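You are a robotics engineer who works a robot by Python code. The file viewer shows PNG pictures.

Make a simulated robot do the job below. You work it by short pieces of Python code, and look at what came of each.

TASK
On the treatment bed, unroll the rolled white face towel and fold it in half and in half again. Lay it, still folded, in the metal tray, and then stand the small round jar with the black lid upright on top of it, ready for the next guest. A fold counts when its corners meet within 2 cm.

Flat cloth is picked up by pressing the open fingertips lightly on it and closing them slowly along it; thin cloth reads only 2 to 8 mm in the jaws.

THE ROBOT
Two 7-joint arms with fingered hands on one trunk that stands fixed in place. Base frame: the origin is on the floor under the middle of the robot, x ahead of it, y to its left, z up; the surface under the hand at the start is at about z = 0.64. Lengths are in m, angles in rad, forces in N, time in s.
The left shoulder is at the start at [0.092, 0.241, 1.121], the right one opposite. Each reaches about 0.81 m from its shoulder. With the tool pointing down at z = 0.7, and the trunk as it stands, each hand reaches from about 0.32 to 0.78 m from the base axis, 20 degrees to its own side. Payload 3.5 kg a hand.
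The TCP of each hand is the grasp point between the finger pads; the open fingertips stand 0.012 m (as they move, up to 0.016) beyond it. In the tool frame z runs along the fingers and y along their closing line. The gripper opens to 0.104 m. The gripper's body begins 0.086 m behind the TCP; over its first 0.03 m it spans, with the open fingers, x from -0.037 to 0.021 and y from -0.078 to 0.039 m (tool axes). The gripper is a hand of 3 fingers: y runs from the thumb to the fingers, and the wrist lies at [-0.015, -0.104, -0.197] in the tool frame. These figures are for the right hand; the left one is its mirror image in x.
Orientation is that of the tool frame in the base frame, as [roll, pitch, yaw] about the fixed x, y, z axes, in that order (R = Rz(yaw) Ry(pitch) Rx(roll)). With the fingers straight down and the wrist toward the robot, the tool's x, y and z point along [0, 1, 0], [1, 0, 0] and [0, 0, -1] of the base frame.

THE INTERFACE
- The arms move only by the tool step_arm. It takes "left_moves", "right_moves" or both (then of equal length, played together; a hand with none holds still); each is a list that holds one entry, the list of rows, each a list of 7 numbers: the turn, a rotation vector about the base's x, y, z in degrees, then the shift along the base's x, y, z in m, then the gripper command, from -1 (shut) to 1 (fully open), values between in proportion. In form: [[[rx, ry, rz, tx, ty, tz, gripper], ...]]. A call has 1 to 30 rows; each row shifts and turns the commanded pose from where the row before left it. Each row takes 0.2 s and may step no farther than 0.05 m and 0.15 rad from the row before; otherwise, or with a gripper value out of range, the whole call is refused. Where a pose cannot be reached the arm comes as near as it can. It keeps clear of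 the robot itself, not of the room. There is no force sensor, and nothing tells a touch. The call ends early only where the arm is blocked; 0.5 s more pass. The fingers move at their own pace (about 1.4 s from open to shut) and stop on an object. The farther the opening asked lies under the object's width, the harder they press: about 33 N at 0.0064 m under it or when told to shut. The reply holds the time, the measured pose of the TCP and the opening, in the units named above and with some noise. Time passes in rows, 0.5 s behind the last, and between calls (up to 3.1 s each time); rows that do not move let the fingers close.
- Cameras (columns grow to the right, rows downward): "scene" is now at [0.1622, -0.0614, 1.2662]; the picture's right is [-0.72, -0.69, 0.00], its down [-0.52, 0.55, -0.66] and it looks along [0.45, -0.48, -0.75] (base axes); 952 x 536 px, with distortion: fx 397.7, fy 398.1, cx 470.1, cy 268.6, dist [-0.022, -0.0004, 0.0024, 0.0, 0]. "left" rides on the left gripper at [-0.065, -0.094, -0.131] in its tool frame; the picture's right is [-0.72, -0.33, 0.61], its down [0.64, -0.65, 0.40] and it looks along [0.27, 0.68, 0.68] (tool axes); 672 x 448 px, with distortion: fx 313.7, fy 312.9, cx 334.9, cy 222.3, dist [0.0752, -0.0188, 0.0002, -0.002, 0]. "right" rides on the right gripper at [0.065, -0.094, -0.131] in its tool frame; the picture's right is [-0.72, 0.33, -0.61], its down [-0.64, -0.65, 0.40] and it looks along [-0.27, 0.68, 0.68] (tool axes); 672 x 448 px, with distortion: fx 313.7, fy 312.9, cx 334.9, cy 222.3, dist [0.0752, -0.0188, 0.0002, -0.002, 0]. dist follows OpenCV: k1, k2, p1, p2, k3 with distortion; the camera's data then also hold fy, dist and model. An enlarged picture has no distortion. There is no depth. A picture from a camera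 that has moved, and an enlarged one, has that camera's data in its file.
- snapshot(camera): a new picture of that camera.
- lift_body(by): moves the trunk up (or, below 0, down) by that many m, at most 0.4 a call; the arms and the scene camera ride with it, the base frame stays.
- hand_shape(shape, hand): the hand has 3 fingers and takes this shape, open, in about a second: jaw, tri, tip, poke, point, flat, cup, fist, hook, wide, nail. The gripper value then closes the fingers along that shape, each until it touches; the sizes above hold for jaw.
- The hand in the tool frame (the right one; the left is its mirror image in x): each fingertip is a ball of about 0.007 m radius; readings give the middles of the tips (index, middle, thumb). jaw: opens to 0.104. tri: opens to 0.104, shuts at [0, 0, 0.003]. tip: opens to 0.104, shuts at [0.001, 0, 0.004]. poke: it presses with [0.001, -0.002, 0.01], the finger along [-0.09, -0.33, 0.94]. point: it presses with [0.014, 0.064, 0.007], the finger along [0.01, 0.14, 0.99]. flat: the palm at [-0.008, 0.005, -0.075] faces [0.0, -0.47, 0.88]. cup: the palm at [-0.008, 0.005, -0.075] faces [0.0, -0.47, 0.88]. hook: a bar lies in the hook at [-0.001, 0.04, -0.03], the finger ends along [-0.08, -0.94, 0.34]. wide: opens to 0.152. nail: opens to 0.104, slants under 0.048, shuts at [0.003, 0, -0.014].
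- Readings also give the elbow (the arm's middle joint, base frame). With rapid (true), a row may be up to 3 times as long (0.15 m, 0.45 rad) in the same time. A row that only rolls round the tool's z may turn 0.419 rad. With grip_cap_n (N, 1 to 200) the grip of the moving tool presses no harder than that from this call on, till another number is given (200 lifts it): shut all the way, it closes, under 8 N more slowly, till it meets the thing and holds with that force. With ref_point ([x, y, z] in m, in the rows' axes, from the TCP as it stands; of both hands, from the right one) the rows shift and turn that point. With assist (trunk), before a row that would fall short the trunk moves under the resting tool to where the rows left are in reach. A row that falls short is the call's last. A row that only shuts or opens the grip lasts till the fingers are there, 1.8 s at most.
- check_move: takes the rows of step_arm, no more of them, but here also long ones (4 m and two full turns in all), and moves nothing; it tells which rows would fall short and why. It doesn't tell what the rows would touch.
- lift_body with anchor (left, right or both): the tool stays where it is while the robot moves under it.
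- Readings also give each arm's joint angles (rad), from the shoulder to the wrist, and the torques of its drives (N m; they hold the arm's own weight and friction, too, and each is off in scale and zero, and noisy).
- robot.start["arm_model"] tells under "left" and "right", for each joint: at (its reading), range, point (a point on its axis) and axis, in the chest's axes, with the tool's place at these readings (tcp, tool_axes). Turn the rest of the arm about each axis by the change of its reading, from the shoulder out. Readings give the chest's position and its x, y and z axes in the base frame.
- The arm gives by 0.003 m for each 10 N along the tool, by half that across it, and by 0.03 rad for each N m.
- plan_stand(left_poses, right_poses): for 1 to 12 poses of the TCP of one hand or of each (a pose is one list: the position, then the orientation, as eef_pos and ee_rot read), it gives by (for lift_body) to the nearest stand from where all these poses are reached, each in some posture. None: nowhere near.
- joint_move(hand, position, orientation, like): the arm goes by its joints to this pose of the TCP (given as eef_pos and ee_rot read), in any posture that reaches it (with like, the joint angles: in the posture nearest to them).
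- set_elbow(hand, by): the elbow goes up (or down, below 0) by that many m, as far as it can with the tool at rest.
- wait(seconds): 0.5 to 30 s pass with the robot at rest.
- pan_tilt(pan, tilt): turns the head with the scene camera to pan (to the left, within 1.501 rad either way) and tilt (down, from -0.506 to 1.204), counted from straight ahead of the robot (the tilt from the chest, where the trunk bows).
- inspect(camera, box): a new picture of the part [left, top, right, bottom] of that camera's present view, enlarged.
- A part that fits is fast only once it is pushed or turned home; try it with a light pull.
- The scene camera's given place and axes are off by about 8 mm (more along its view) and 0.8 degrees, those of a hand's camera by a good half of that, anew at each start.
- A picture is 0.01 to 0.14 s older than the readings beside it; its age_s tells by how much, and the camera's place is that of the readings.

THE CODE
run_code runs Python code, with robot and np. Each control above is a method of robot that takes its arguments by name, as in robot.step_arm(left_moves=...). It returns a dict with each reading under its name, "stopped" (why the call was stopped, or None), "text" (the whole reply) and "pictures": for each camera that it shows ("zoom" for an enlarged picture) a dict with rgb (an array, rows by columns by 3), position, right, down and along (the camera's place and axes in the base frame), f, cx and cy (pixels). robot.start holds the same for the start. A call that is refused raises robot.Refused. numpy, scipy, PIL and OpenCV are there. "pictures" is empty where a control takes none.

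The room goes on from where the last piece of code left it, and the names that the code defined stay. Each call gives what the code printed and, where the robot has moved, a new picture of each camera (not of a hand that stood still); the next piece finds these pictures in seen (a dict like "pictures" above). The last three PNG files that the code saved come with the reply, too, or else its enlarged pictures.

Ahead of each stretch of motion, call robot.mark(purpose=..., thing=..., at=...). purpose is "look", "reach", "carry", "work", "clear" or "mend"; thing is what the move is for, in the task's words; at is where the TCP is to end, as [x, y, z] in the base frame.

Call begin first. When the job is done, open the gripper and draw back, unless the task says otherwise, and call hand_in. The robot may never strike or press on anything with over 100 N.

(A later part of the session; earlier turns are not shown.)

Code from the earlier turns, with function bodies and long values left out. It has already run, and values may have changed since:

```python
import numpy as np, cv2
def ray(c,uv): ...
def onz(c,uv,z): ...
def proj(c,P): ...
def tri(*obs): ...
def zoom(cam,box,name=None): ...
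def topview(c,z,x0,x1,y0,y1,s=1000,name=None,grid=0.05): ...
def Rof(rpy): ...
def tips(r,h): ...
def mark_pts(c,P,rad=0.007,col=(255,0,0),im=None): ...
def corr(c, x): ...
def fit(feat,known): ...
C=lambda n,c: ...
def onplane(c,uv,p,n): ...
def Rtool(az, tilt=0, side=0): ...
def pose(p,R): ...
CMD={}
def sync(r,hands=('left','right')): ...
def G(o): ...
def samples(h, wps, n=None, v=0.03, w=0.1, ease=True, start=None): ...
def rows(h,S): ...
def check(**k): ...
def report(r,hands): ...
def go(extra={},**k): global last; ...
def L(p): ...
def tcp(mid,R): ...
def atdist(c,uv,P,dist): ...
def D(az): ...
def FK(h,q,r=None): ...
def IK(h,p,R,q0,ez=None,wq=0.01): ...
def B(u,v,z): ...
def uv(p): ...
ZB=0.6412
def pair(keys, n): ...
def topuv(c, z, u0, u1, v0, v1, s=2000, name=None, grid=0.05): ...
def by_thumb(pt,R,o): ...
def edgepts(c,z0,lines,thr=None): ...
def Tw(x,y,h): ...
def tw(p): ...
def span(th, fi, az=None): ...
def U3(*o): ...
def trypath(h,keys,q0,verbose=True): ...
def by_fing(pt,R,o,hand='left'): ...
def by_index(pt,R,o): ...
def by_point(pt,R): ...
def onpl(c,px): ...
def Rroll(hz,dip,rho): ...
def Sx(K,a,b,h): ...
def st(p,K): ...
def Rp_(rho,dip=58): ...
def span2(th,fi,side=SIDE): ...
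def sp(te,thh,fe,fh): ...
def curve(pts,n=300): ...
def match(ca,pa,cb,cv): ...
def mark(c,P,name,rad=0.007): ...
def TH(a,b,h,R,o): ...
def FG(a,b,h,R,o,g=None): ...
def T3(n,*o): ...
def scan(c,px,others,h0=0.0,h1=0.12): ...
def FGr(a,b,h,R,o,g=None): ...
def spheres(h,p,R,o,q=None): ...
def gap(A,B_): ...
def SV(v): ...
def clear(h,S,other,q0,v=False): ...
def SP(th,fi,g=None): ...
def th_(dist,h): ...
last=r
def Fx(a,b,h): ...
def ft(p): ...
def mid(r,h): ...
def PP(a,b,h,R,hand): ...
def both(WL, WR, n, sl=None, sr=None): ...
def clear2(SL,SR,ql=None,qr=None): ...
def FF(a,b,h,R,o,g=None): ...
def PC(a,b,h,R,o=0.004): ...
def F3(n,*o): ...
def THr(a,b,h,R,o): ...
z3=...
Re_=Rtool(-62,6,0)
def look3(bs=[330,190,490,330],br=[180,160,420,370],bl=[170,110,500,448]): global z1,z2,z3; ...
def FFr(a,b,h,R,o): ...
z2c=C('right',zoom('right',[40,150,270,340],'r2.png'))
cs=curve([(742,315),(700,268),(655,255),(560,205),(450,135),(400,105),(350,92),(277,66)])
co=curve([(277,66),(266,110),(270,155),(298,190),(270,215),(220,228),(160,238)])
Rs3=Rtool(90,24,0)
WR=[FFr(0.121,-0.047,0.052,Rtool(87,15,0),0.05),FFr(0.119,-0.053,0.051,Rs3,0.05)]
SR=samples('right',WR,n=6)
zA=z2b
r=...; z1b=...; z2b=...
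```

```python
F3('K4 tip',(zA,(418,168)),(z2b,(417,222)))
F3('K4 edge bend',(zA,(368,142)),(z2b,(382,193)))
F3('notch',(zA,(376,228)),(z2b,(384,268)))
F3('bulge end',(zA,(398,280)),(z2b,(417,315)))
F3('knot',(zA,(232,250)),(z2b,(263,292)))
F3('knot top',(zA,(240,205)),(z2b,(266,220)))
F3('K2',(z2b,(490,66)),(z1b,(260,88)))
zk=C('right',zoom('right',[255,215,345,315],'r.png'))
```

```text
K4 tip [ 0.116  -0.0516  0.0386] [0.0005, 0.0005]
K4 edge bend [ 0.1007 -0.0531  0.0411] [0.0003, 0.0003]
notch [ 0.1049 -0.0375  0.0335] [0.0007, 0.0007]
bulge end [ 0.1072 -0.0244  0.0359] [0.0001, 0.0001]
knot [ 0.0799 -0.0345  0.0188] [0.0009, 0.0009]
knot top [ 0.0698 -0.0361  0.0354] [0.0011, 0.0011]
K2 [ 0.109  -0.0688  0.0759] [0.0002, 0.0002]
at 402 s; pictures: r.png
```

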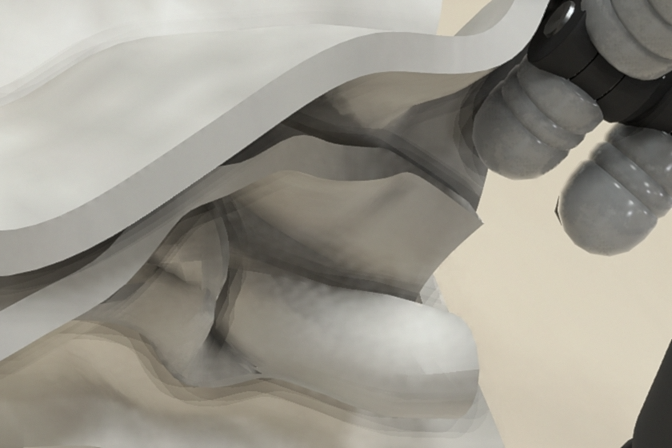

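```python
Rs4=Rtool(92,16,0)
WR=[FFr(0.114,-0.062,0.048,Rtool(91,21,0),0.042),FFr(0.111,-0.063,0.038,Rs4,0.034),FFr(0.110,-0.056,0.033,Rs4,0.03)]
SR=samples('right',WR,n=9)
robot.mark(purpose='reach',thing='face towel: inner corner with the snag',at=list(map(float,SR[-1][0])))
clear2([CMD['left']]*len(SR),SR)
r=check(right=SR)
def lookR(br=[215,180,385,350],bs=[360,195,480,295]):
    global z2b,z1b
    print([ft(t) for t in tips(last,'right')])
    z2b=C('right',zoom('right',br,'r.png'))
    z1b=C('scene',zoom('scene',bs,'s.png'))
if 'every row' in r['text']:
    r=go(right=SR);lookR([240,170,400,330])
```

```text
right q [ 1.79  0.17 -1.23  0.56  2.11 -1.29 -1.41] err 0.0000 jar 0.133 low 0.099
gap other 0.059 at row 6 spheres (15, 4) jar 0.138 low 0.094 q end [ 1.74  0.6  -1.43  1.84  1.2  -0.86  0.18] err 0.0000
every row is in reach
right fingertips at the last pose, as now bent (base frame): [[0.716, -0.011, 0.677], [0.733, -0.01, 0.677], [0.726, -0.072, 0.66]]
right pos [ 0.7235 -0.0413  0.6718] err mm [0.7 0.2 0.2] rot err [0.2 0.1 0.2] open 0.0228 
   q [1.812, 0.168, -1.281, 0.531, 2.166, -1.292, -1.436] tau [17.35, -0.08, 3.87, 1.72, 0.67, 0.17, 0.06] elbow [0.4759, -0.2634, 0.8607]
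t 404.1 stopped None chest [0.1603, -0.0002, 0.926] []
[array([ 0.1011, -0.0564,  0.0311]), array([ 0.1174, -0.0514,  0.0331]), array([ 0.0934, -0.0255,  0.0239])]
at 404 s; pictures: scene, right, r.png, s.png
```

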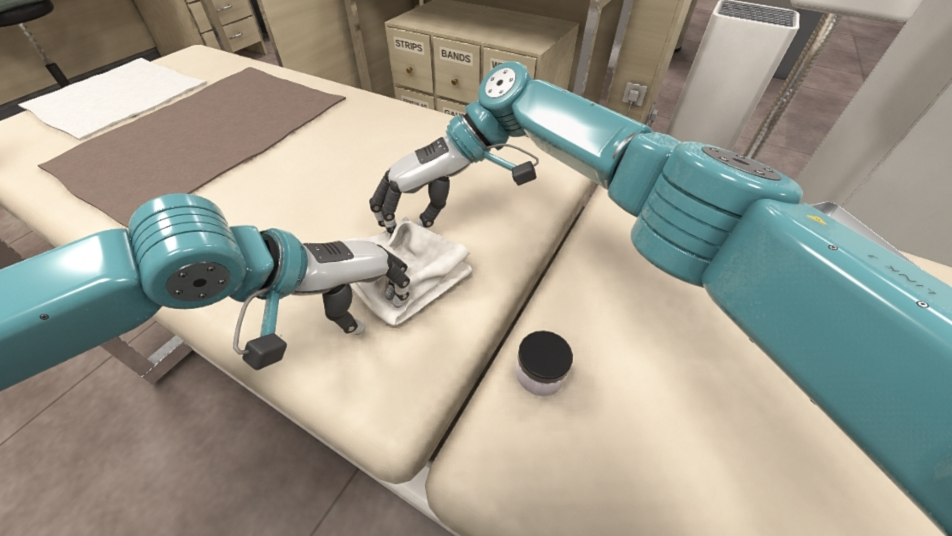

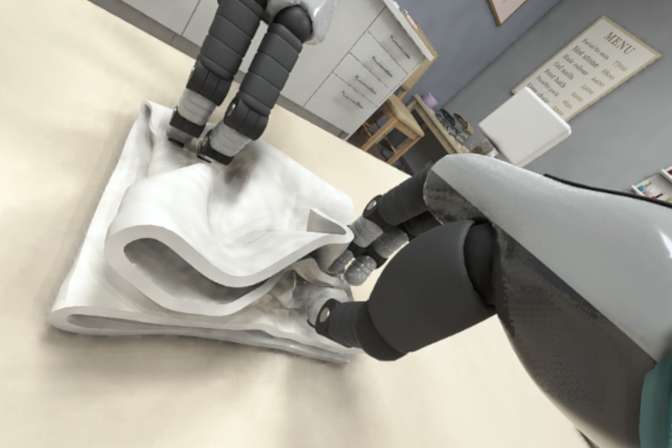

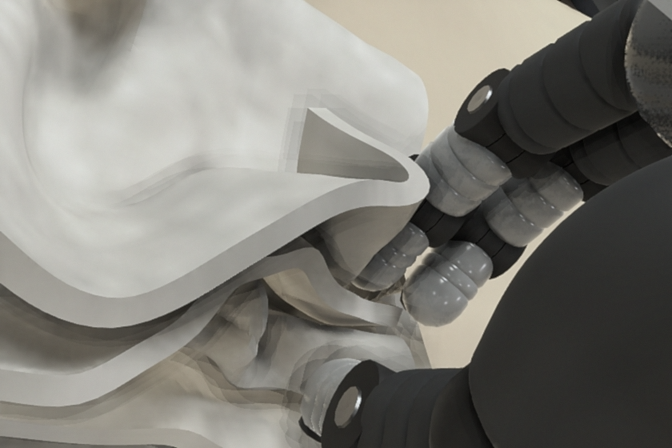

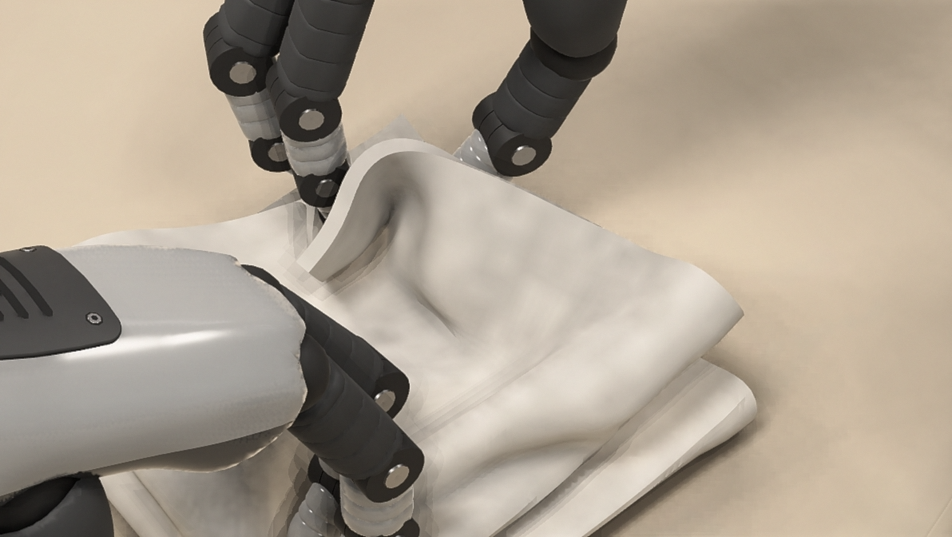

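```python
zk=C('right',zoom('right',[285,225,385,325],'r0.png'))
mark(zk,tips(last,'right'),'r.png')
zk1=C('scene',zoom('scene',[370,205,440,255],'s.png'))
print(last['right_fingertips'],last['right_gripper_opening'] if 'right_gripper_opening' in last else [k for k in last])
```

```text
[[0.0059, 0.0171, 0.0045], [-0.011, 0.0197, 0.0031], [0.0001, -0.015, 0.0026]] ['stopped', 'text', 'clock', 'left_eef_pos', 'left_ee_rot', 'left_opening', 'left_shape', 'left_fingertips', 'left_joint angles', 'left_joint torques', 'left_elbow', 'right_eef_pos', 'right_ee_rot', 'right_opening', 'right_shape', 'right_fingertips', 'right_joint angles', 'right_joint torques', 'right_elbow', "right joints allow a turn about the tool's z of", 'trunk travel left (down, up)', 'chest position', 'chest axes', 'head pan, tilt', 'pictures']
at 404 s; pictures: r0.png, r.png, s.png
```

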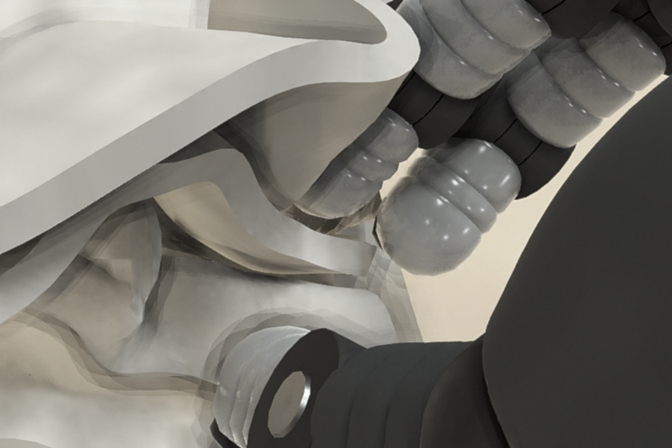

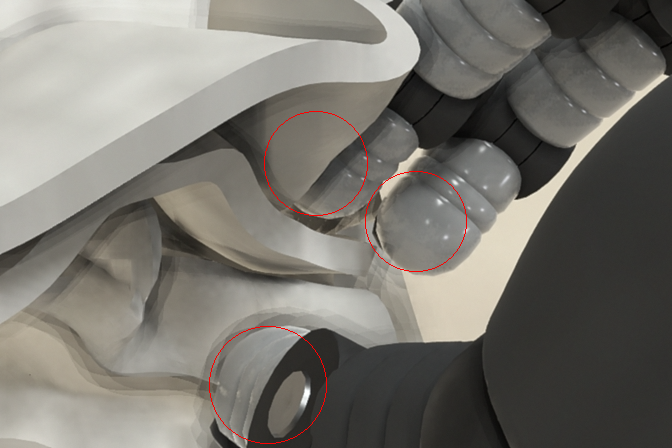

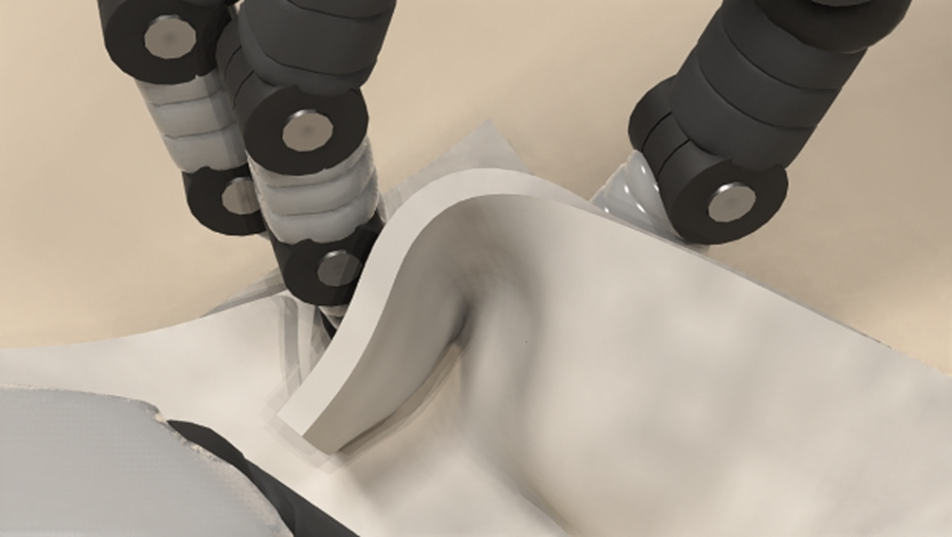

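```python
for nm,px in [('tip',(362,262)),('edge mid',(285,238)),('edge top',(225,165)),('bulge end top',(378,298)),('knot',(140,335)),('knot top',(158,205))]:
    print(nm,[ft(onz(zk,px,ZB+h)) for h in (0.02,0.025,0.03,0.035,0.04,0.045)])
F3('knot',(zA,(232,250)),(zk,(140,335)))
F3('knot top',(zA,(240,205)),(zk,(158,205)))
F3('K2',(z2b,(312,110)),(z1b,(305,268)))
print('K3',ft(onz(zk1,(488,122),ZB+0.009)))
print(ft(np.array(zk['position'])))
```

```text
tip [array([ 0.1199, -0.0529,  0.02  ]), array([ 0.1139, -0.0482,  0.025 ]), array([ 0.1078, -0.0436,  0.03  ]), array([ 0.1019, -0.039 ,  0.035 ]), array([ 0.0958, -0.0344,  0.04  ]), array([ 0.0897, -0.0298,  0.045 ])]
edge mid [array([ 0.1046, -0.052 ,  0.02  ]), array([ 0.0993, -0.0475,  0.025 ]), array([ 0.0938, -0.0429,  0.03  ]), array([ 0.0885, -0.0383,  0.035 ]), array([ 0.0831, -0.0337,  0.04  ]), array([ 0.0778, -0.0291,  0.045 ])]
edge top [array([ 0.095 , -0.0609,  0.02  ]), array([ 0.09  , -0.0559,  0.025 ]), array([ 0.0851, -0.0509,  0.03  ]), array([ 0.0802, -0.0459,  0.035 ]), array([ 0.0752, -0.041 ,  0.04  ]), array([ 0.0703, -0.036 ,  0.045 ])]
bulge end top [array([ 0.1218, -0.0474,  0.02  ]), array([ 0.1157, -0.0431,  0.025 ]), array([ 0.1097, -0.0387,  0.03  ]), array([ 0.1035, -0.0343,  0.035 ]), array([ 0.0974, -0.0299,  0.04  ]), array([ 0.0913, -0.0256,  0.045 ])]
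knot [array([ 0.0776, -0.03  ,  0.02  ]), array([ 0.0734, -0.0264,  0.025 ]), array([ 0.0692, -0.0228,  0.03  ]), array([ 0.065 , -0.0192,  0.035 ]), array([ 0.0608, -0.0155,  0.04  ]), array([ 0.0566, -0.0119,  0.045 ])]
knot top [array([ 0.0822, -0.0498,  0.02  ]), array([ 0.0778, -0.0453,  0.025 ]), array([ 0.0734, -0.0409,  0.03  ]), array([ 0.069 , -0.0363,  0.035 ]), array([ 0.0646, -0.0319,  0.04  ]), array([ 0.0603, -0.0274,  0.045 ])]
knot [ 0.0878 -0.0404  0.0066] [0.0012, 0.0012]
knot top [ 0.0713 -0.0373  0.0335] [0.001, 0.001]
K2 [ 0.0805 -0.0809  0.0417] [0.0001, 0.0001]
K3 [ 0.145  -0.0101  0.009 ]
[-0.0183  0.0532  0.1347]
at 404 s; pictures: none, as the robot has not moved
```

```python
Rs5=Rtool(94,3,0);Rs6=Rtool(94,9,0)
WR=[FFr(0.112,-0.056,0.033,Rs5,0.028),FFr(0.113,-0.056,0.032,Rs5,0.018),FFr(0.113,-0.055,0.030,Rs6,0.013)]
SR=samples('right',WR,n=8)
robot.mark(purpose='reach',thing='face towel: inner corner with the snag',at=list(map(float,SR[-1][0])))
clear2([CMD['left']]*len(SR),SR)
r=check(right=SR)
if 'every row' in r['text']:
    r=go(right=SR);print(last['right_fingertips']);lookR([285,215,395,325],[370,205,440,255])
```

```text
right q [ 1.88  0.03 -1.34  0.35  2.11 -1.35 -1.45] err 0.0000 jar 0.139 low 0.101
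gap other 0.060 at row 0 spheres (15, 4) jar 0.138 low 0.094 q end [ 1.74  0.6  -1.43  1.84  1.2  -0.86  0.18] err 0.0000
every row is in reach
right fingertips at the last pose, as now bent (base frame): [[0.72, -0.017, 0.672], [0.736, -0.013, 0.672], [0.728, -0.049, 0.668]]
right pos [ 0.7275 -0.0332  0.6726] err mm [ 1.4 -0.5 -0. ] rot err [ 0.3 -0.  -0. ] open 0.0165 
   q [1.878, 0.017, -1.316, 0.311, 2.089, -1.367, -1.473] tau [17.03, -1.16, 3.26, 1.23, 0.75, 0.09, 0.07] elbow [0.4802, -0.2179, 0.8798]
t 406.4 stopped None chest [0.1601, -0.0004, 0.9264] []
[[0.0045, 0.0103, 0.0029], [-0.0106, 0.0138, 0.003], [0.0005, -0.0104, 0.0006]]
[array([ 0.1063, -0.0548,  0.0302]), array([ 0.1216, -0.0523,  0.0307]), array([ 0.102 , -0.0342,  0.0291])]
at 407 s; pictures: scene, right, r.png, s.png
```

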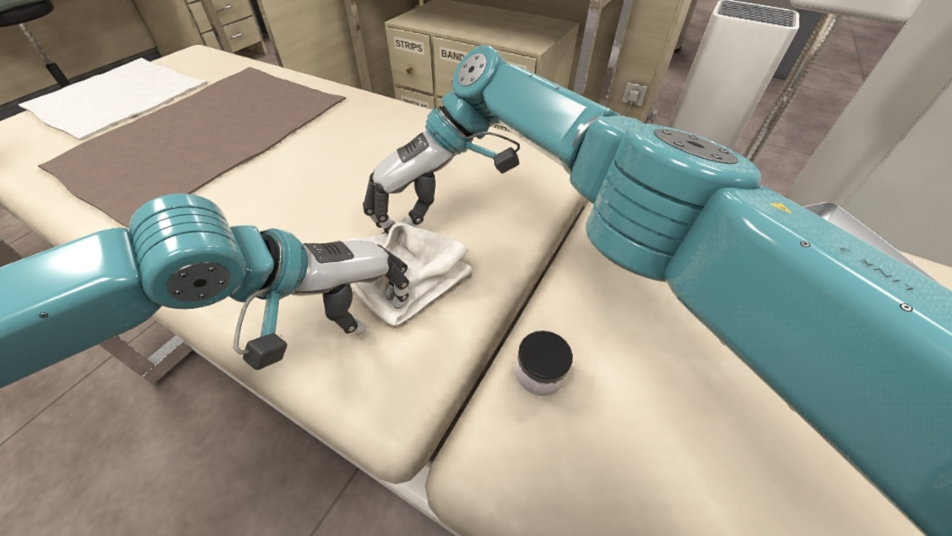

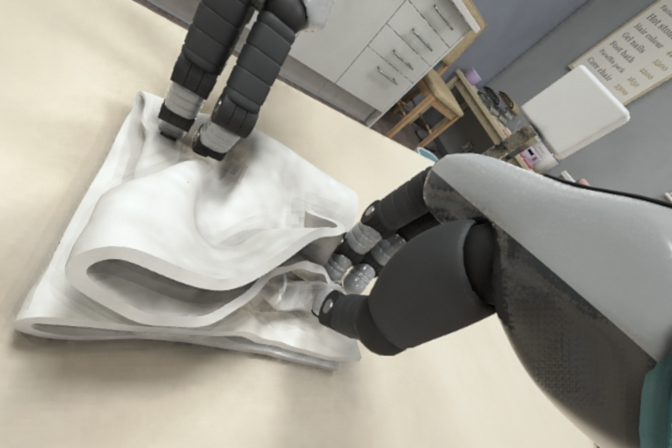

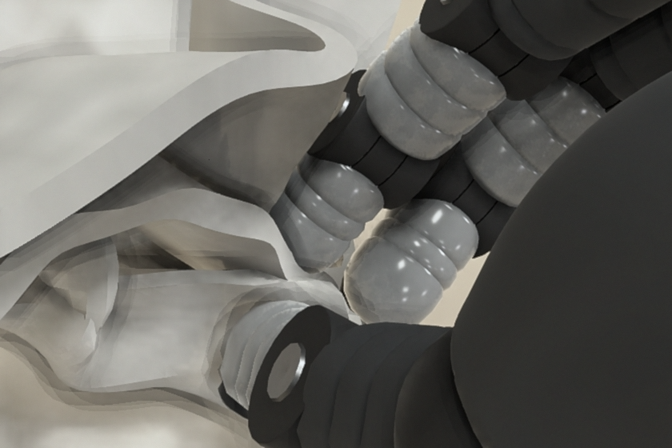

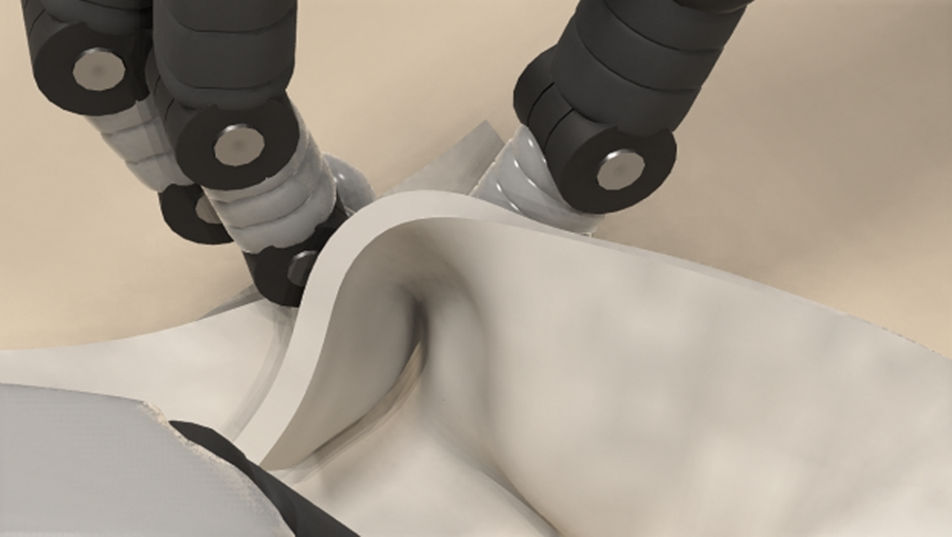

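```python
W=[(PP(0.108,-0.044,0.0255,Rs6,'right')[0],Rs6,G(0.010))]
SR=samples('right',W,n=2,ease=False);SR+=[(SR[-1][0],Rs6,-1.0)]*2
robot.mark(purpose='work',thing='face towel: unfold the inner corner',at=list(map(float,PP(0.112,-0.028,0.04,Rs6,'right')[0])))
Rs7=Rtool(88,20,0)
SR+=samples('right',[PP(0.109,-0.040,0.034,Rtool(92,12,0),'right'),PP(0.112,-0.028,0.040,Rs7,'right')],n=6,start=SR[-1])
clear2([CMD['left']]*len(SR),SR)
r=check(right=SR)
if 'every row' in r['text']:
    r=go(right=SR,extra=dict(grip_cap_n=9));print(last['right_fingertips']);lookR([255,205,395,345],[360,195,480,295])
```

```text
right q [ 1.88 -0.03 -1.21  0.04  2.2  -1.42 -1.63] err 0.0016 jar 0.140 low 0.103
gap other 0.064 at row 0 spheres (15, 5) jar 0.138 low 0.094 q end [ 1.75  0.6  -1.46  1.84  1.21 -0.85  0.19] err 0.0000
every row is in reach
right fingertips at the last pose, as now bent (base frame): [[0.734, -0.036, 0.685], [0.751, -0.035, 0.687], [0.739, -0.056, 0.68]]
right pos [ 0.7395 -0.046   0.6844] err mm [ 0.1 -0.4 -0.1] rot err [ 0.1 -0.2  0.2] open 0.0139 
   q [1.798, 0.15, -1.14, 0.452, 2.105, -1.3, -1.449] tau [16.95, 0.03, 3.38, 2.3, 0.72, 0.23, 0.06] elbow [0.4754, -0.2613, 0.861]
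t 409.5 stopped None chest [0.1601, -0.0002, 0.9264] []
[[0.0058, 0.0087, 0.003], [-0.0111, 0.0113, 0.0021], [-0.0004, -0.0087, 0.0003]]
[array([ 0.1106, -0.0373,  0.0434]), array([ 0.1265, -0.0312,  0.0452]), array([ 0.1079, -0.0192,  0.0399])]
at 410 s; pictures: scene, right, r.png, s.png
```

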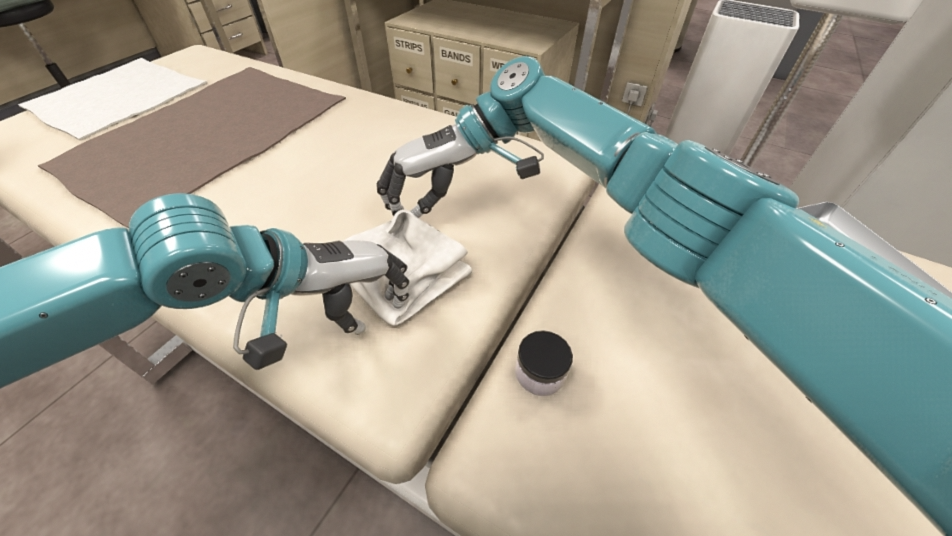

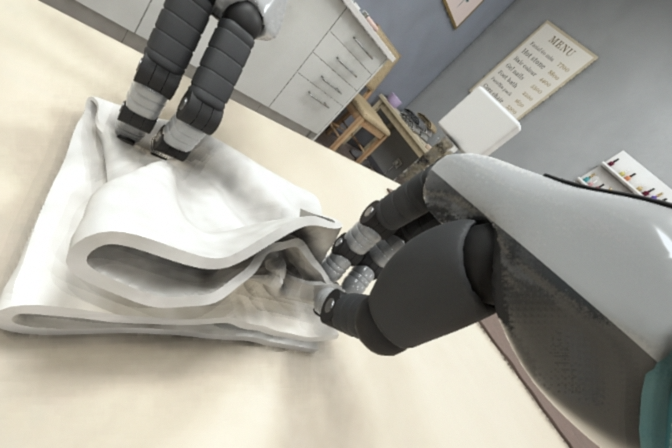

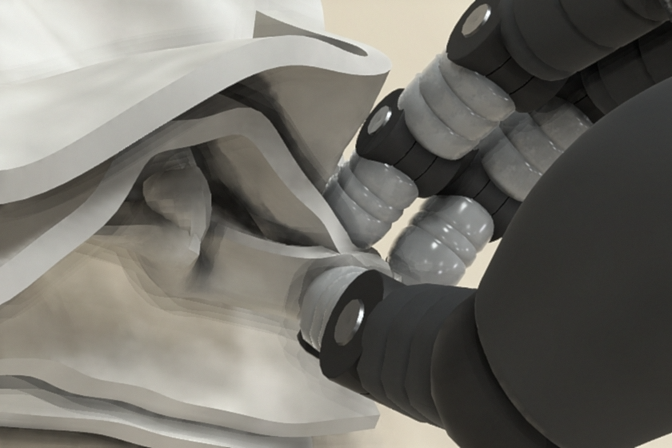

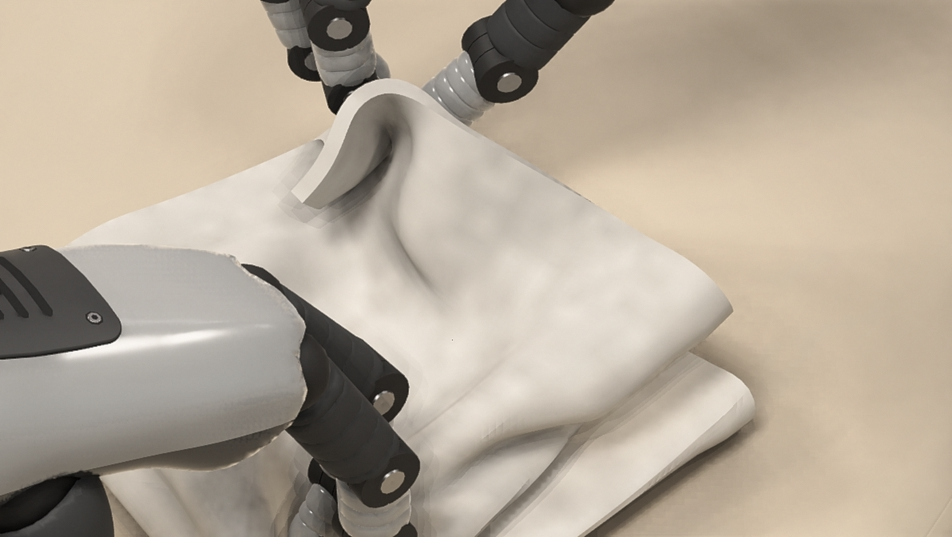

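```python
SRh=[CMD['right']]
q=np.array(last['right_joint angles']);AR=spheres('right',CMD['right'][0],CMD['right'][1],0.008,q)
for az,tl,sd in [(-64,0,0),(-64,0,10),(-64,0,-10),(-50,0,0),(-75,0,0)]:
    R=Rtool(az,tl,sd);w=FF(0.026,-0.026,0.016,R,0.008)
    print(az,tl,sd,end=' ');clear('left',[w],AR,last['left_joint angles'])
F3('Uflap',(z1b,(728,312)),(C('right',seen['right']),(70,255)))
print('lower far edge',[ft(onz(C('right',seen['right']),px,ZB+0.003)) for px in [(5,325),(100,333),(200,340),(315,349)]])
```

```text
-64 0 0 gap other 0.022 at row 0 spheres (19, 28) jar 0.140 low 0.095 q end [ 1.82  0.15 -1.44  1.27  1.36 -0.95 -0.03] err 0.0000
-64 0 10 gap other 0.032 at row 0 spheres (30, 38) jar 0.117 low 0.093 q end [ 1.86  0.16 -1.52  1.4   1.14 -0.94  0.14] err 0.0000
-64 0 -10 gap other 0.007 at row 0 spheres (31, 30) jar 0.141 low 0.093 q end [ 1.77  0.12 -1.33  1.1   1.53 -1.03 -0.19] err 0.0000
-50 0 0 gap other 0.022 at row 0 spheres (18, 27) jar 0.119 low 0.095 q end [ 1.84  0.16 -1.48  1.37  1.13 -0.98  0.4 ] err 0.0000
-75 0 0 gap other 0.022 at row 0 spheres (31, 30) jar 0.139 low 0.095 q end [ 1.79  0.12 -1.36  1.15  1.5  -1.02 -0.37] err 0.0000
Uflap [-0.0016 -0.0112  0.042 ] [0.0004, 0.0004]
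lower far edge [array([-0.005 , -0.0097,  0.003 ]), array([ 0.02  , -0.0096,  0.003 ]), array([ 0.0581, -0.0103,  0.003 ]), array([ 0.1317, -0.0118,  0.003 ])]
at 410 s; pictures: none, as the robot has not moved
```

```python
Rp=Rtool(-64,-8,6)
WL=[FF(0.017,-0.116,0.042,Re_,0.035),FF(0.023,-0.07,0.064,Rtool(-63,-2,3),0.02),FF(0.026,-0.038,0.054,Rp,0.012),FF(0.026,-0.029,0.034,Rp,0.012),FF(0.026,-0.026,0.0155,Rp,0.012)]
SL=samples('left',WL,n=15)
robot.mark(purpose='work',thing='face towel: hold the far edge down',at=list(map(float,SL[-1][0])))
clear('left',SL,AR,last['left_joint angles'])
r=check(left=SL)
if 'every row' in r['text']:
    r=go(left=SL);print([ft(t) for t in tips(last,'left')]);lookR([150,170,400,360],[330,190,490,330]);z3=C('left',zoom('left',[100,110,500,448],'l.png'))
```

```text
gap other 0.022 at row 13 spheres (30, 38) jar 0.129 low 0.092 q end [ 1.9   0.07 -1.52  1.21  1.33 -1.06  0.01] err 0.0000
every row is in reach
left fingertips at the last pose, as now bent (base frame): [[0.662, -0.102, 0.654], [0.677, -0.095, 0.656], [0.643, -0.05, 0.663]]
left pos [ 0.6551 -0.0759  0.6639] err mm [-3.   0.1  0.1] rot err [-0.   0.  -0.5] open 0.0118 
   q [1.902, 0.066, -1.518, 1.22, 1.323, -1.065, 0.014] tau [11.94, 0.47, 5.22, 0.59, 0.16, 0.24, -0.25] elbow [0.4815, 0.23, 0.8811]
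t 413.0 stopped None chest [0.1598, 0.0004, 0.9268] []
[array([ 0.016 , -0.0263,  0.0163]), array([ 0.0335, -0.0259,  0.0197]), array([ 0.0229, -0.051 ,  0.0213])]
[array([ 0.1104, -0.0375,  0.043 ]), array([ 0.1263, -0.0313,  0.0449]), array([ 0.1077, -0.0194,  0.0396])]
at 413 s; pictures: scene, left, r.png, s.png, l.png
```

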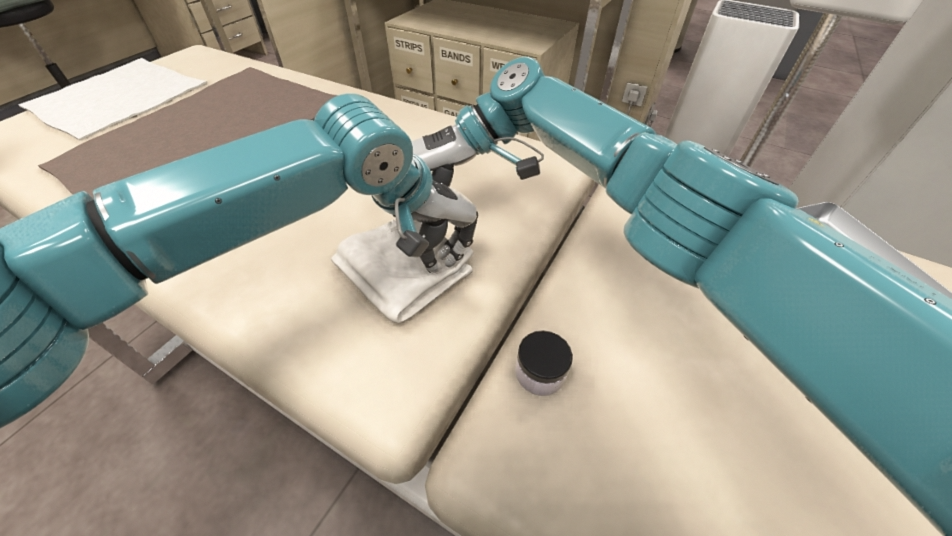

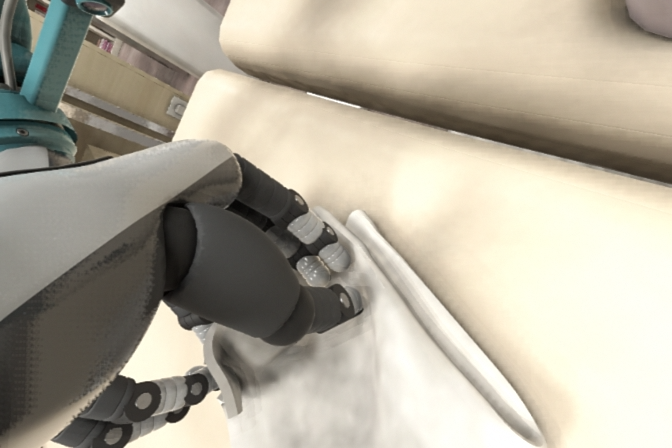

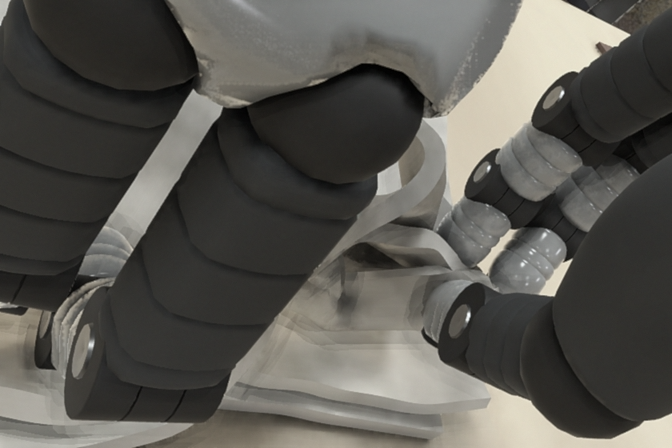

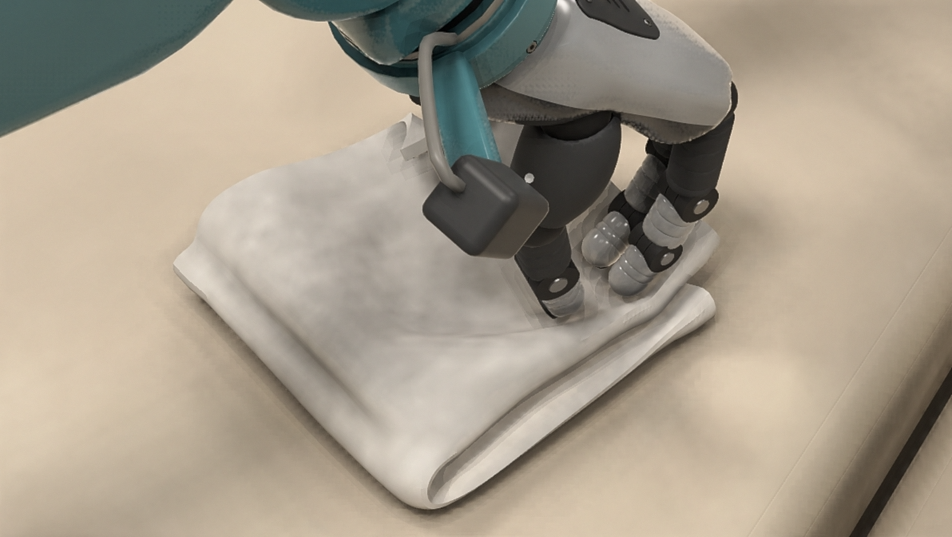

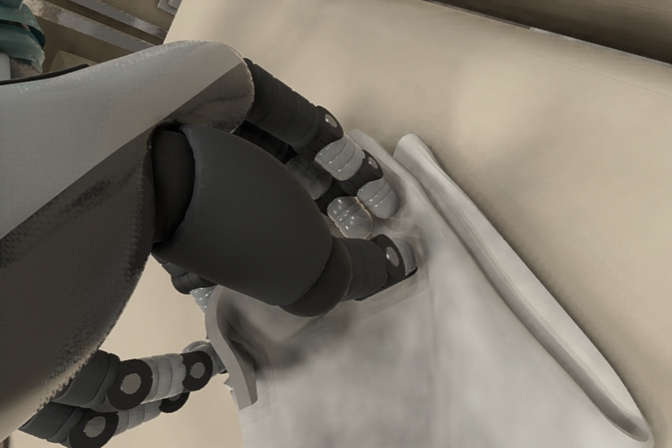

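```python
Rs8=Rtool(80,24,0)
SR=samples('right',[PP(0.127,-0.026,0.036,Rs8,'right')],n=7)
robot.mark(purpose='work',thing='face towel: stretch the snag out of the inner corner',at=list(map(float,SR[-1][0])))
clear2([CMD['left']]*len(SR),SR)
r=check(right=SR)
if 'every row' in r['text']:
    r=go(right=SR);print(last['right_fingertips'],[ft(t) for t in tips(last,'left')],last['left_joint torques']);lookR([220,190,400,360],[330,190,490,330]);z3=C('left',zoom('left',[100,110,500,448],'l.png'))
```

```text
right q [ 1.73  0.23 -1.12  0.63  2.11 -1.11 -1.33] err 0.0000 jar 0.129 low 0.097
gap other 0.011 at row 6 spheres (30, 38) jar 0.129 low 0.092 q end [ 1.9   0.06 -1.52  1.21  1.32 -1.06  0.01] err 0.0000
every row is in reach
right fingertips at the last pose, as now bent (base frame): [[0.75, -0.032, 0.682], [0.767, -0.033, 0.683], [0.753, -0.05, 0.676]]
right pos [ 0.7533 -0.0424  0.6814] err mm [-0.2 -1.5  1. ] rot err [ 0.1 -0.1  0.1] open 0.0138 
   q [1.738, 0.241, -1.169, 0.632, 2.166, -1.101, -1.347] tau [18.23, -1.13, 5.07, 2.09, 0.96, 0.85, -0.02] elbow [0.4673, -0.2868, 0.841]
t 415.2 stopped None chest [0.1599, 0.0003, 0.9267] []
[[0.0058, 0.0087, 0.003], [-0.0111, 0.0113, 0.0021], [0.0004, -0.0101, 0.0014]] [array([ 0.0195, -0.0282,  0.0188]), array([ 0.036 , -0.0248,  0.0207]), array([ 0.026 , -0.0509,  0.0242])] [11.29, -1.11, 5.31, 0.85, 0.73, 0.14, -0.23]
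[array([ 0.1261, -0.0344,  0.041 ]), array([ 0.1409, -0.0259,  0.0429]), array([ 0.1199, -0.0169,  0.0348])]
at 415 s; pictures: scene, right, r.png, s.png, l.png
```

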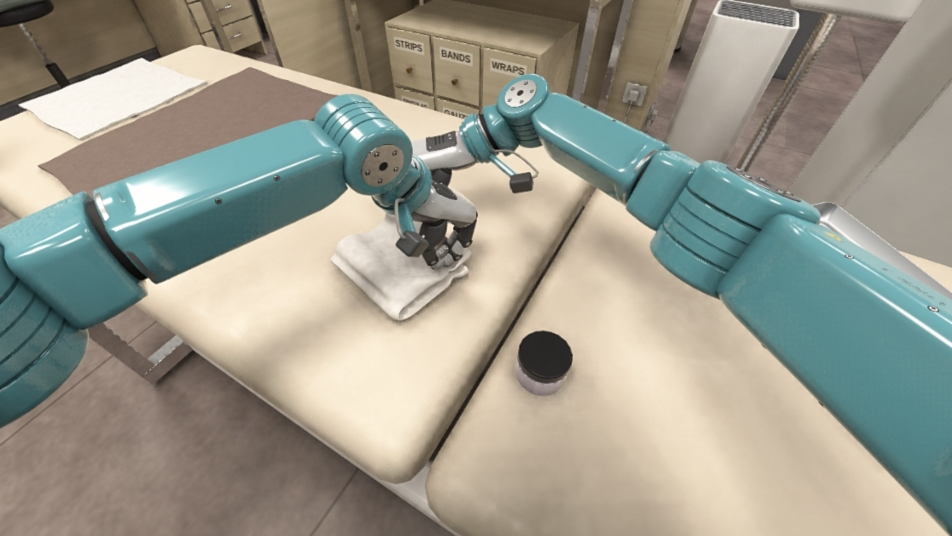

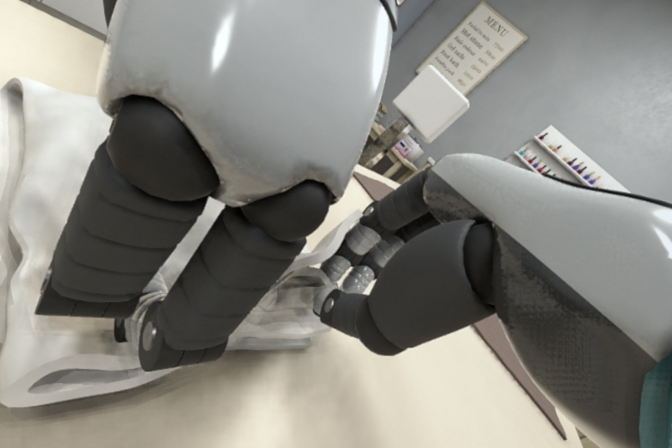

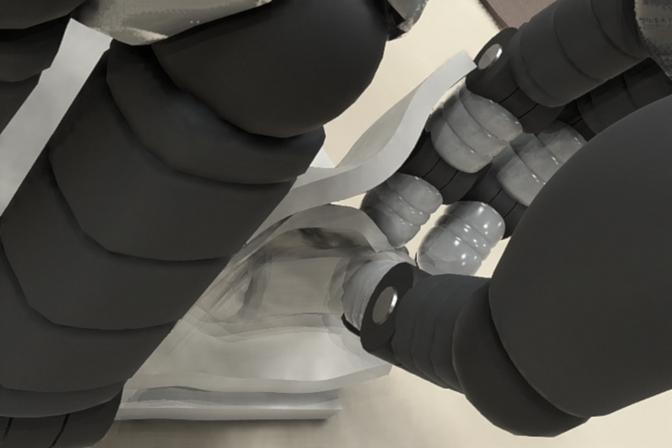

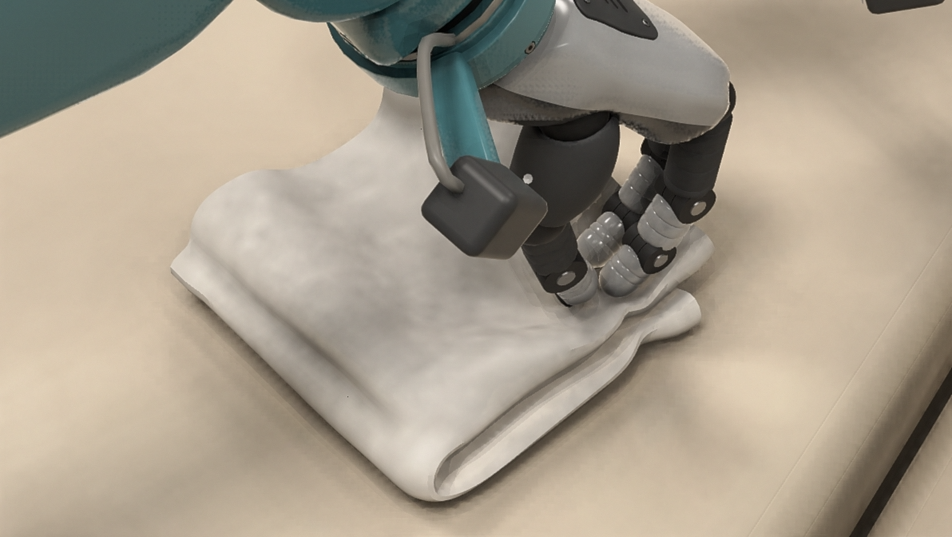

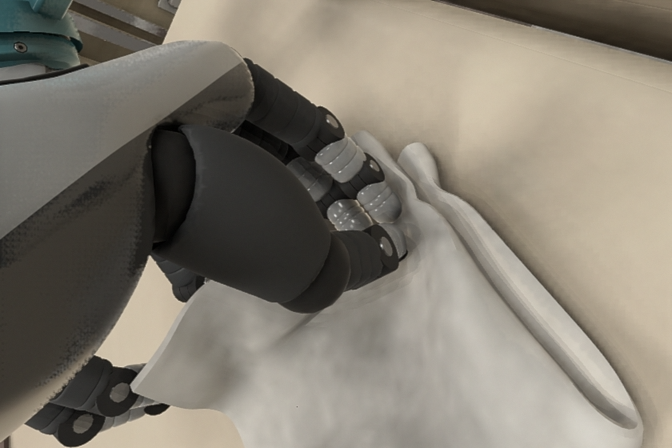

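```python
zk=C('right',zoom('right',[255,235,345,335],'r.png'))
```

```text
at 415 s; pictures: r.png
```

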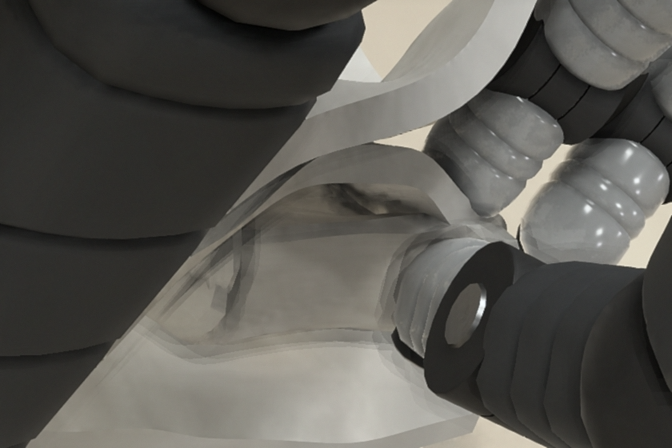

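```python
zr=C('right',robot.snapshot(camera='right')['pictures']['right'])
F3('closed',(z1b,(437,494)),(z3,(638,438)))
F3('Ulow',(z1b,(692,305)),(z3,(412,150)))
F3('Uflap',(z1b,(708,240)),(z3,(362,135)))
print('crease open',ft(onz(z1b,(173,268),ZB+0.008)),[ft(onz(z1b,px,ZB+0.008)) for px in [(260,358),(350,440)]])
print('K3',ft(onz(z2b,(390,370),ZB+0.008)),'K1',ft(onz(z2b,(338,410),ZB+0.0025)))
F3('K2',(z2b,(470,60)),(z3,(133,390)))
print('open edge',[scan(z1b,px,[(z3,curve([(133,392),(170,408),(215,410),(235,425),(243,447)]))],0.01,0.08) [1] for px in [(383,95),(365,130),(320,165)]],[ft(scan(z1b,px,[(z3,curve([(133,392),(170,408),(215,410),(235,425),(243,447)]))],0.01,0.08)[0]) for px in [(383,95),(365,130),(320,165)]])
```

```text
closed [-0.0126 -0.1331  0.0202] [0.0026, 0.0026]
Ulow [-0.0001 -0.0116  0.0057] [0.0015, 0.0015]
Uflap [0.013  0.0083 0.0156] [0.0017, 0.0017]
crease open [ 0.1411 -0.1439  0.008 ] [array([ 0.0818, -0.142 ,  0.008 ]), array([ 0.0303, -0.1377,  0.008 ])]
K3 [ 0.1557 -0.017   0.008 ] K1 [ 0.1382 -0.0099  0.0025]
K2 [ 0.12   -0.0465  0.078 ] [0.0013, 0.0013]
open edge [0.0001, 0.0001, 0.0082] [array([ 0.1121, -0.0599,  0.063 ]), array([ 0.1294, -0.0618,  0.0355]), array([ 0.1453, -0.0762,  0.015 ])]
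at 415 s; pictures: none, as the robot has not moved
```

```python
F3('K3',(zA,(455,367)),(zk1,(488,122)))
zz=C('right',zoom('right',[270,300,360,370],'r.png'))
print(ft(np.array(zA['position'])),ft(np.array(zk1['position'])))
for px in [(595,165),(560,250),(520,315),(470,400),(430,470)]:
    p=onz(C('scene',seen['scene']),px,ZB-0.01);print(px,np.round(p,3),ft(p))
```

```text
K3 [ 0.1381 -0.0141  0.0163] [0.0004, 0.0004]
[-0.0196  0.0448  0.1725] [-0.2768 -0.2486  0.4235]
(595, 165) [ 0.854 -0.416  0.631] [ 0.0482  0.3552 -0.01  ]
(560, 250) [ 0.663 -0.261  0.631] [-0.0533  0.1313 -0.01  ]
(520, 315) [ 0.566 -0.162  0.631] [-0.0957 -0.0005 -0.01  ]
(470, 400) [ 0.471 -0.069  0.631] [-0.1386 -0.1265 -0.01  ]
(430, 470) [ 0.411 -0.011  0.631] [-0.1666 -0.205  -0.01  ]
at 415 s; pictures: r.png
```

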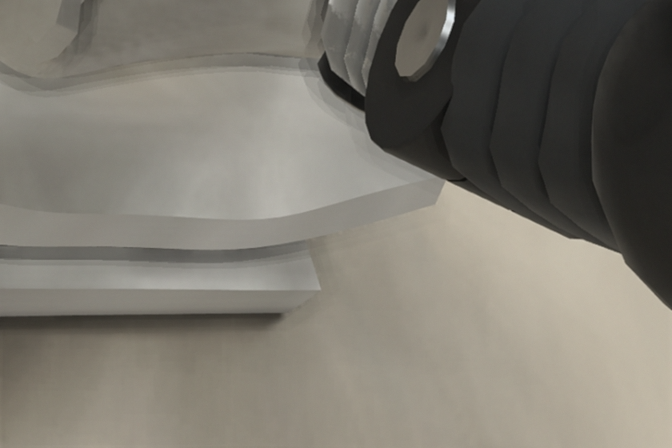

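```python
Rs9=Rtool(82,20,0)
SR=samples('right',[PP(0.119,-0.024,0.030,Rs9,'right')],n=4)
SR+=samples('right',[(SR[-1][0],Rs9,G(0.006)),FFr(0.124,-0.030,0.036,Rs9,0.02),FFr(0.127,-0.014,0.034,Rs9,0.028),FFr(0.130,0.008,0.040,Rs9,0.034),FFr(0.128,0.022,0.05,Rs9,0.04)],n=13,start=SR[-1])
robot.mark(purpose='work',thing='face towel: lay the inner corner on the lower ones',at=list(map(float,SR[-1][0])))
clear2([CMD['left']]*len(SR),SR)
r=check(right=SR)
if 'every row' in r['text']:
    r=go(right=SR);print([ft(t) for t in tips(last,'left')]);lookR([190,150,380,320],[330,190,490,330]);z3=C('left',zoom('left',[60,110,500,448],'l.png'))
```

```text
right q [ 1.86  0.14 -1.19  0.2   2.19 -1.34 -1.56] err 0.0034 jar 0.133 low 0.094
gap other 0.011 at row 0 spheres (30, 38) jar 0.129 low 0.092 q end [ 1.9   0.06 -1.52  1.21  1.32 -1.06  0.01] err 0.0000
right hand would fall short: row 13, 15 (row 13: the arm is stretched; short by 0.007 m and 0.0 rad; no clear posture reaches the last pose from here; it does with the tool turned by [-0.035, -0.244, -0.087] rad about the base axes; with assist the robot looks for a place from which the rows are in reach)
right fingertips at the last pose, as now bent (base frame): [[0.766, -0.098, 0.686], [0.783, -0.099, 0.688], [0.769, -0.117, 0.681]]
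at 415 s; pictures: scene
```

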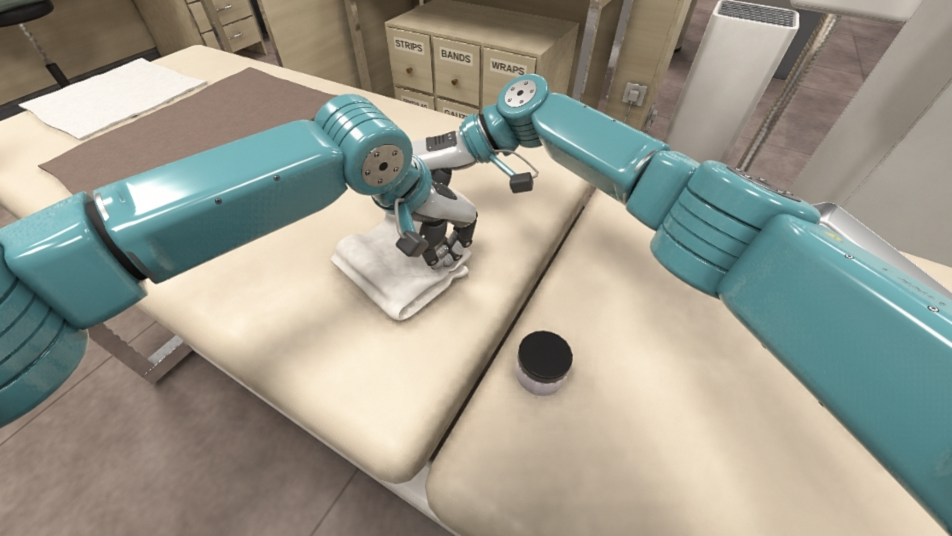

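```python
SR=samples('right',[PP(0.119,-0.024,0.030,Rs9,'right')],n=4)
SR+=samples('right',[(SR[-1][0],Rs9,G(0.006)),FFr(0.124,-0.030,0.036,Rs9,0.02),FFr(0.127,-0.014,0.034,Rtool(79,20,0),0.028),FFr(0.129,0.006,0.040,Rtool(75,21,0),0.034),FFr(0.126,0.020,0.05,Rtool(73,22,0),0.04)],n=13,start=SR[-1])
robot.mark(purpose='work',thing='face towel: lay the inner corner on the lower ones',at=list(map(float,SR[-1][0])))
clear2([CMD['left']]*len(SR),SR)
r=check(right=SR)
if 'every row' in r['text']:
    r=go(right=SR);print([ft(t) for t in tips(last,'left')]);lookR([190,130,380,320],[330,190,490,330]);z3=C('left',zoom('left',[60,110,500,448],'l.png'))
```

```text
right q [ 1.73  0.41 -1.19  0.79  2.14 -1.04 -1.23] err 0.0000 jar 0.133 low 0.094
gap other 0.011 at row 0 spheres (30, 38) jar 0.129 low 0.092 q end [ 1.9   0.06 -1.52  1.21  1.32 -1.06  0.01] err 0.0000
every row is in reach
right fingertips at the last pose, as now bent (base frame): [[0.761, -0.095, 0.685], [0.777, -0.099, 0.687], [0.761, -0.114, 0.68]]
right pos [ 0.7634 -0.1063  0.6847] err mm [ 0.5 -1.7  0.3] rot err [-0.2  0.  -0.1] open 0.039 
   q [1.721, 0.407, -1.152, 0.784, 2.103, -1.052, -1.227] tau [17.04, 0.27, 5.04, 1.66, 0.78, 0.13, 0.02] elbow [0.4555, -0.3376, 0.8427]
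t 419.2 stopped None chest [0.16, 0.0003, 0.9267] []
[array([ 0.0177, -0.0298,  0.0179]), array([ 0.0345, -0.0271,  0.0186]), array([ 0.023 , -0.0465,  0.0212])]
[array([0.1192, 0.0156, 0.0497]), array([0.1321, 0.0262, 0.0493]), array([0.0888, 0.0558, 0.0301])]
at 419 s; pictures: scene, right, left, r.png, s.png, l.png
```

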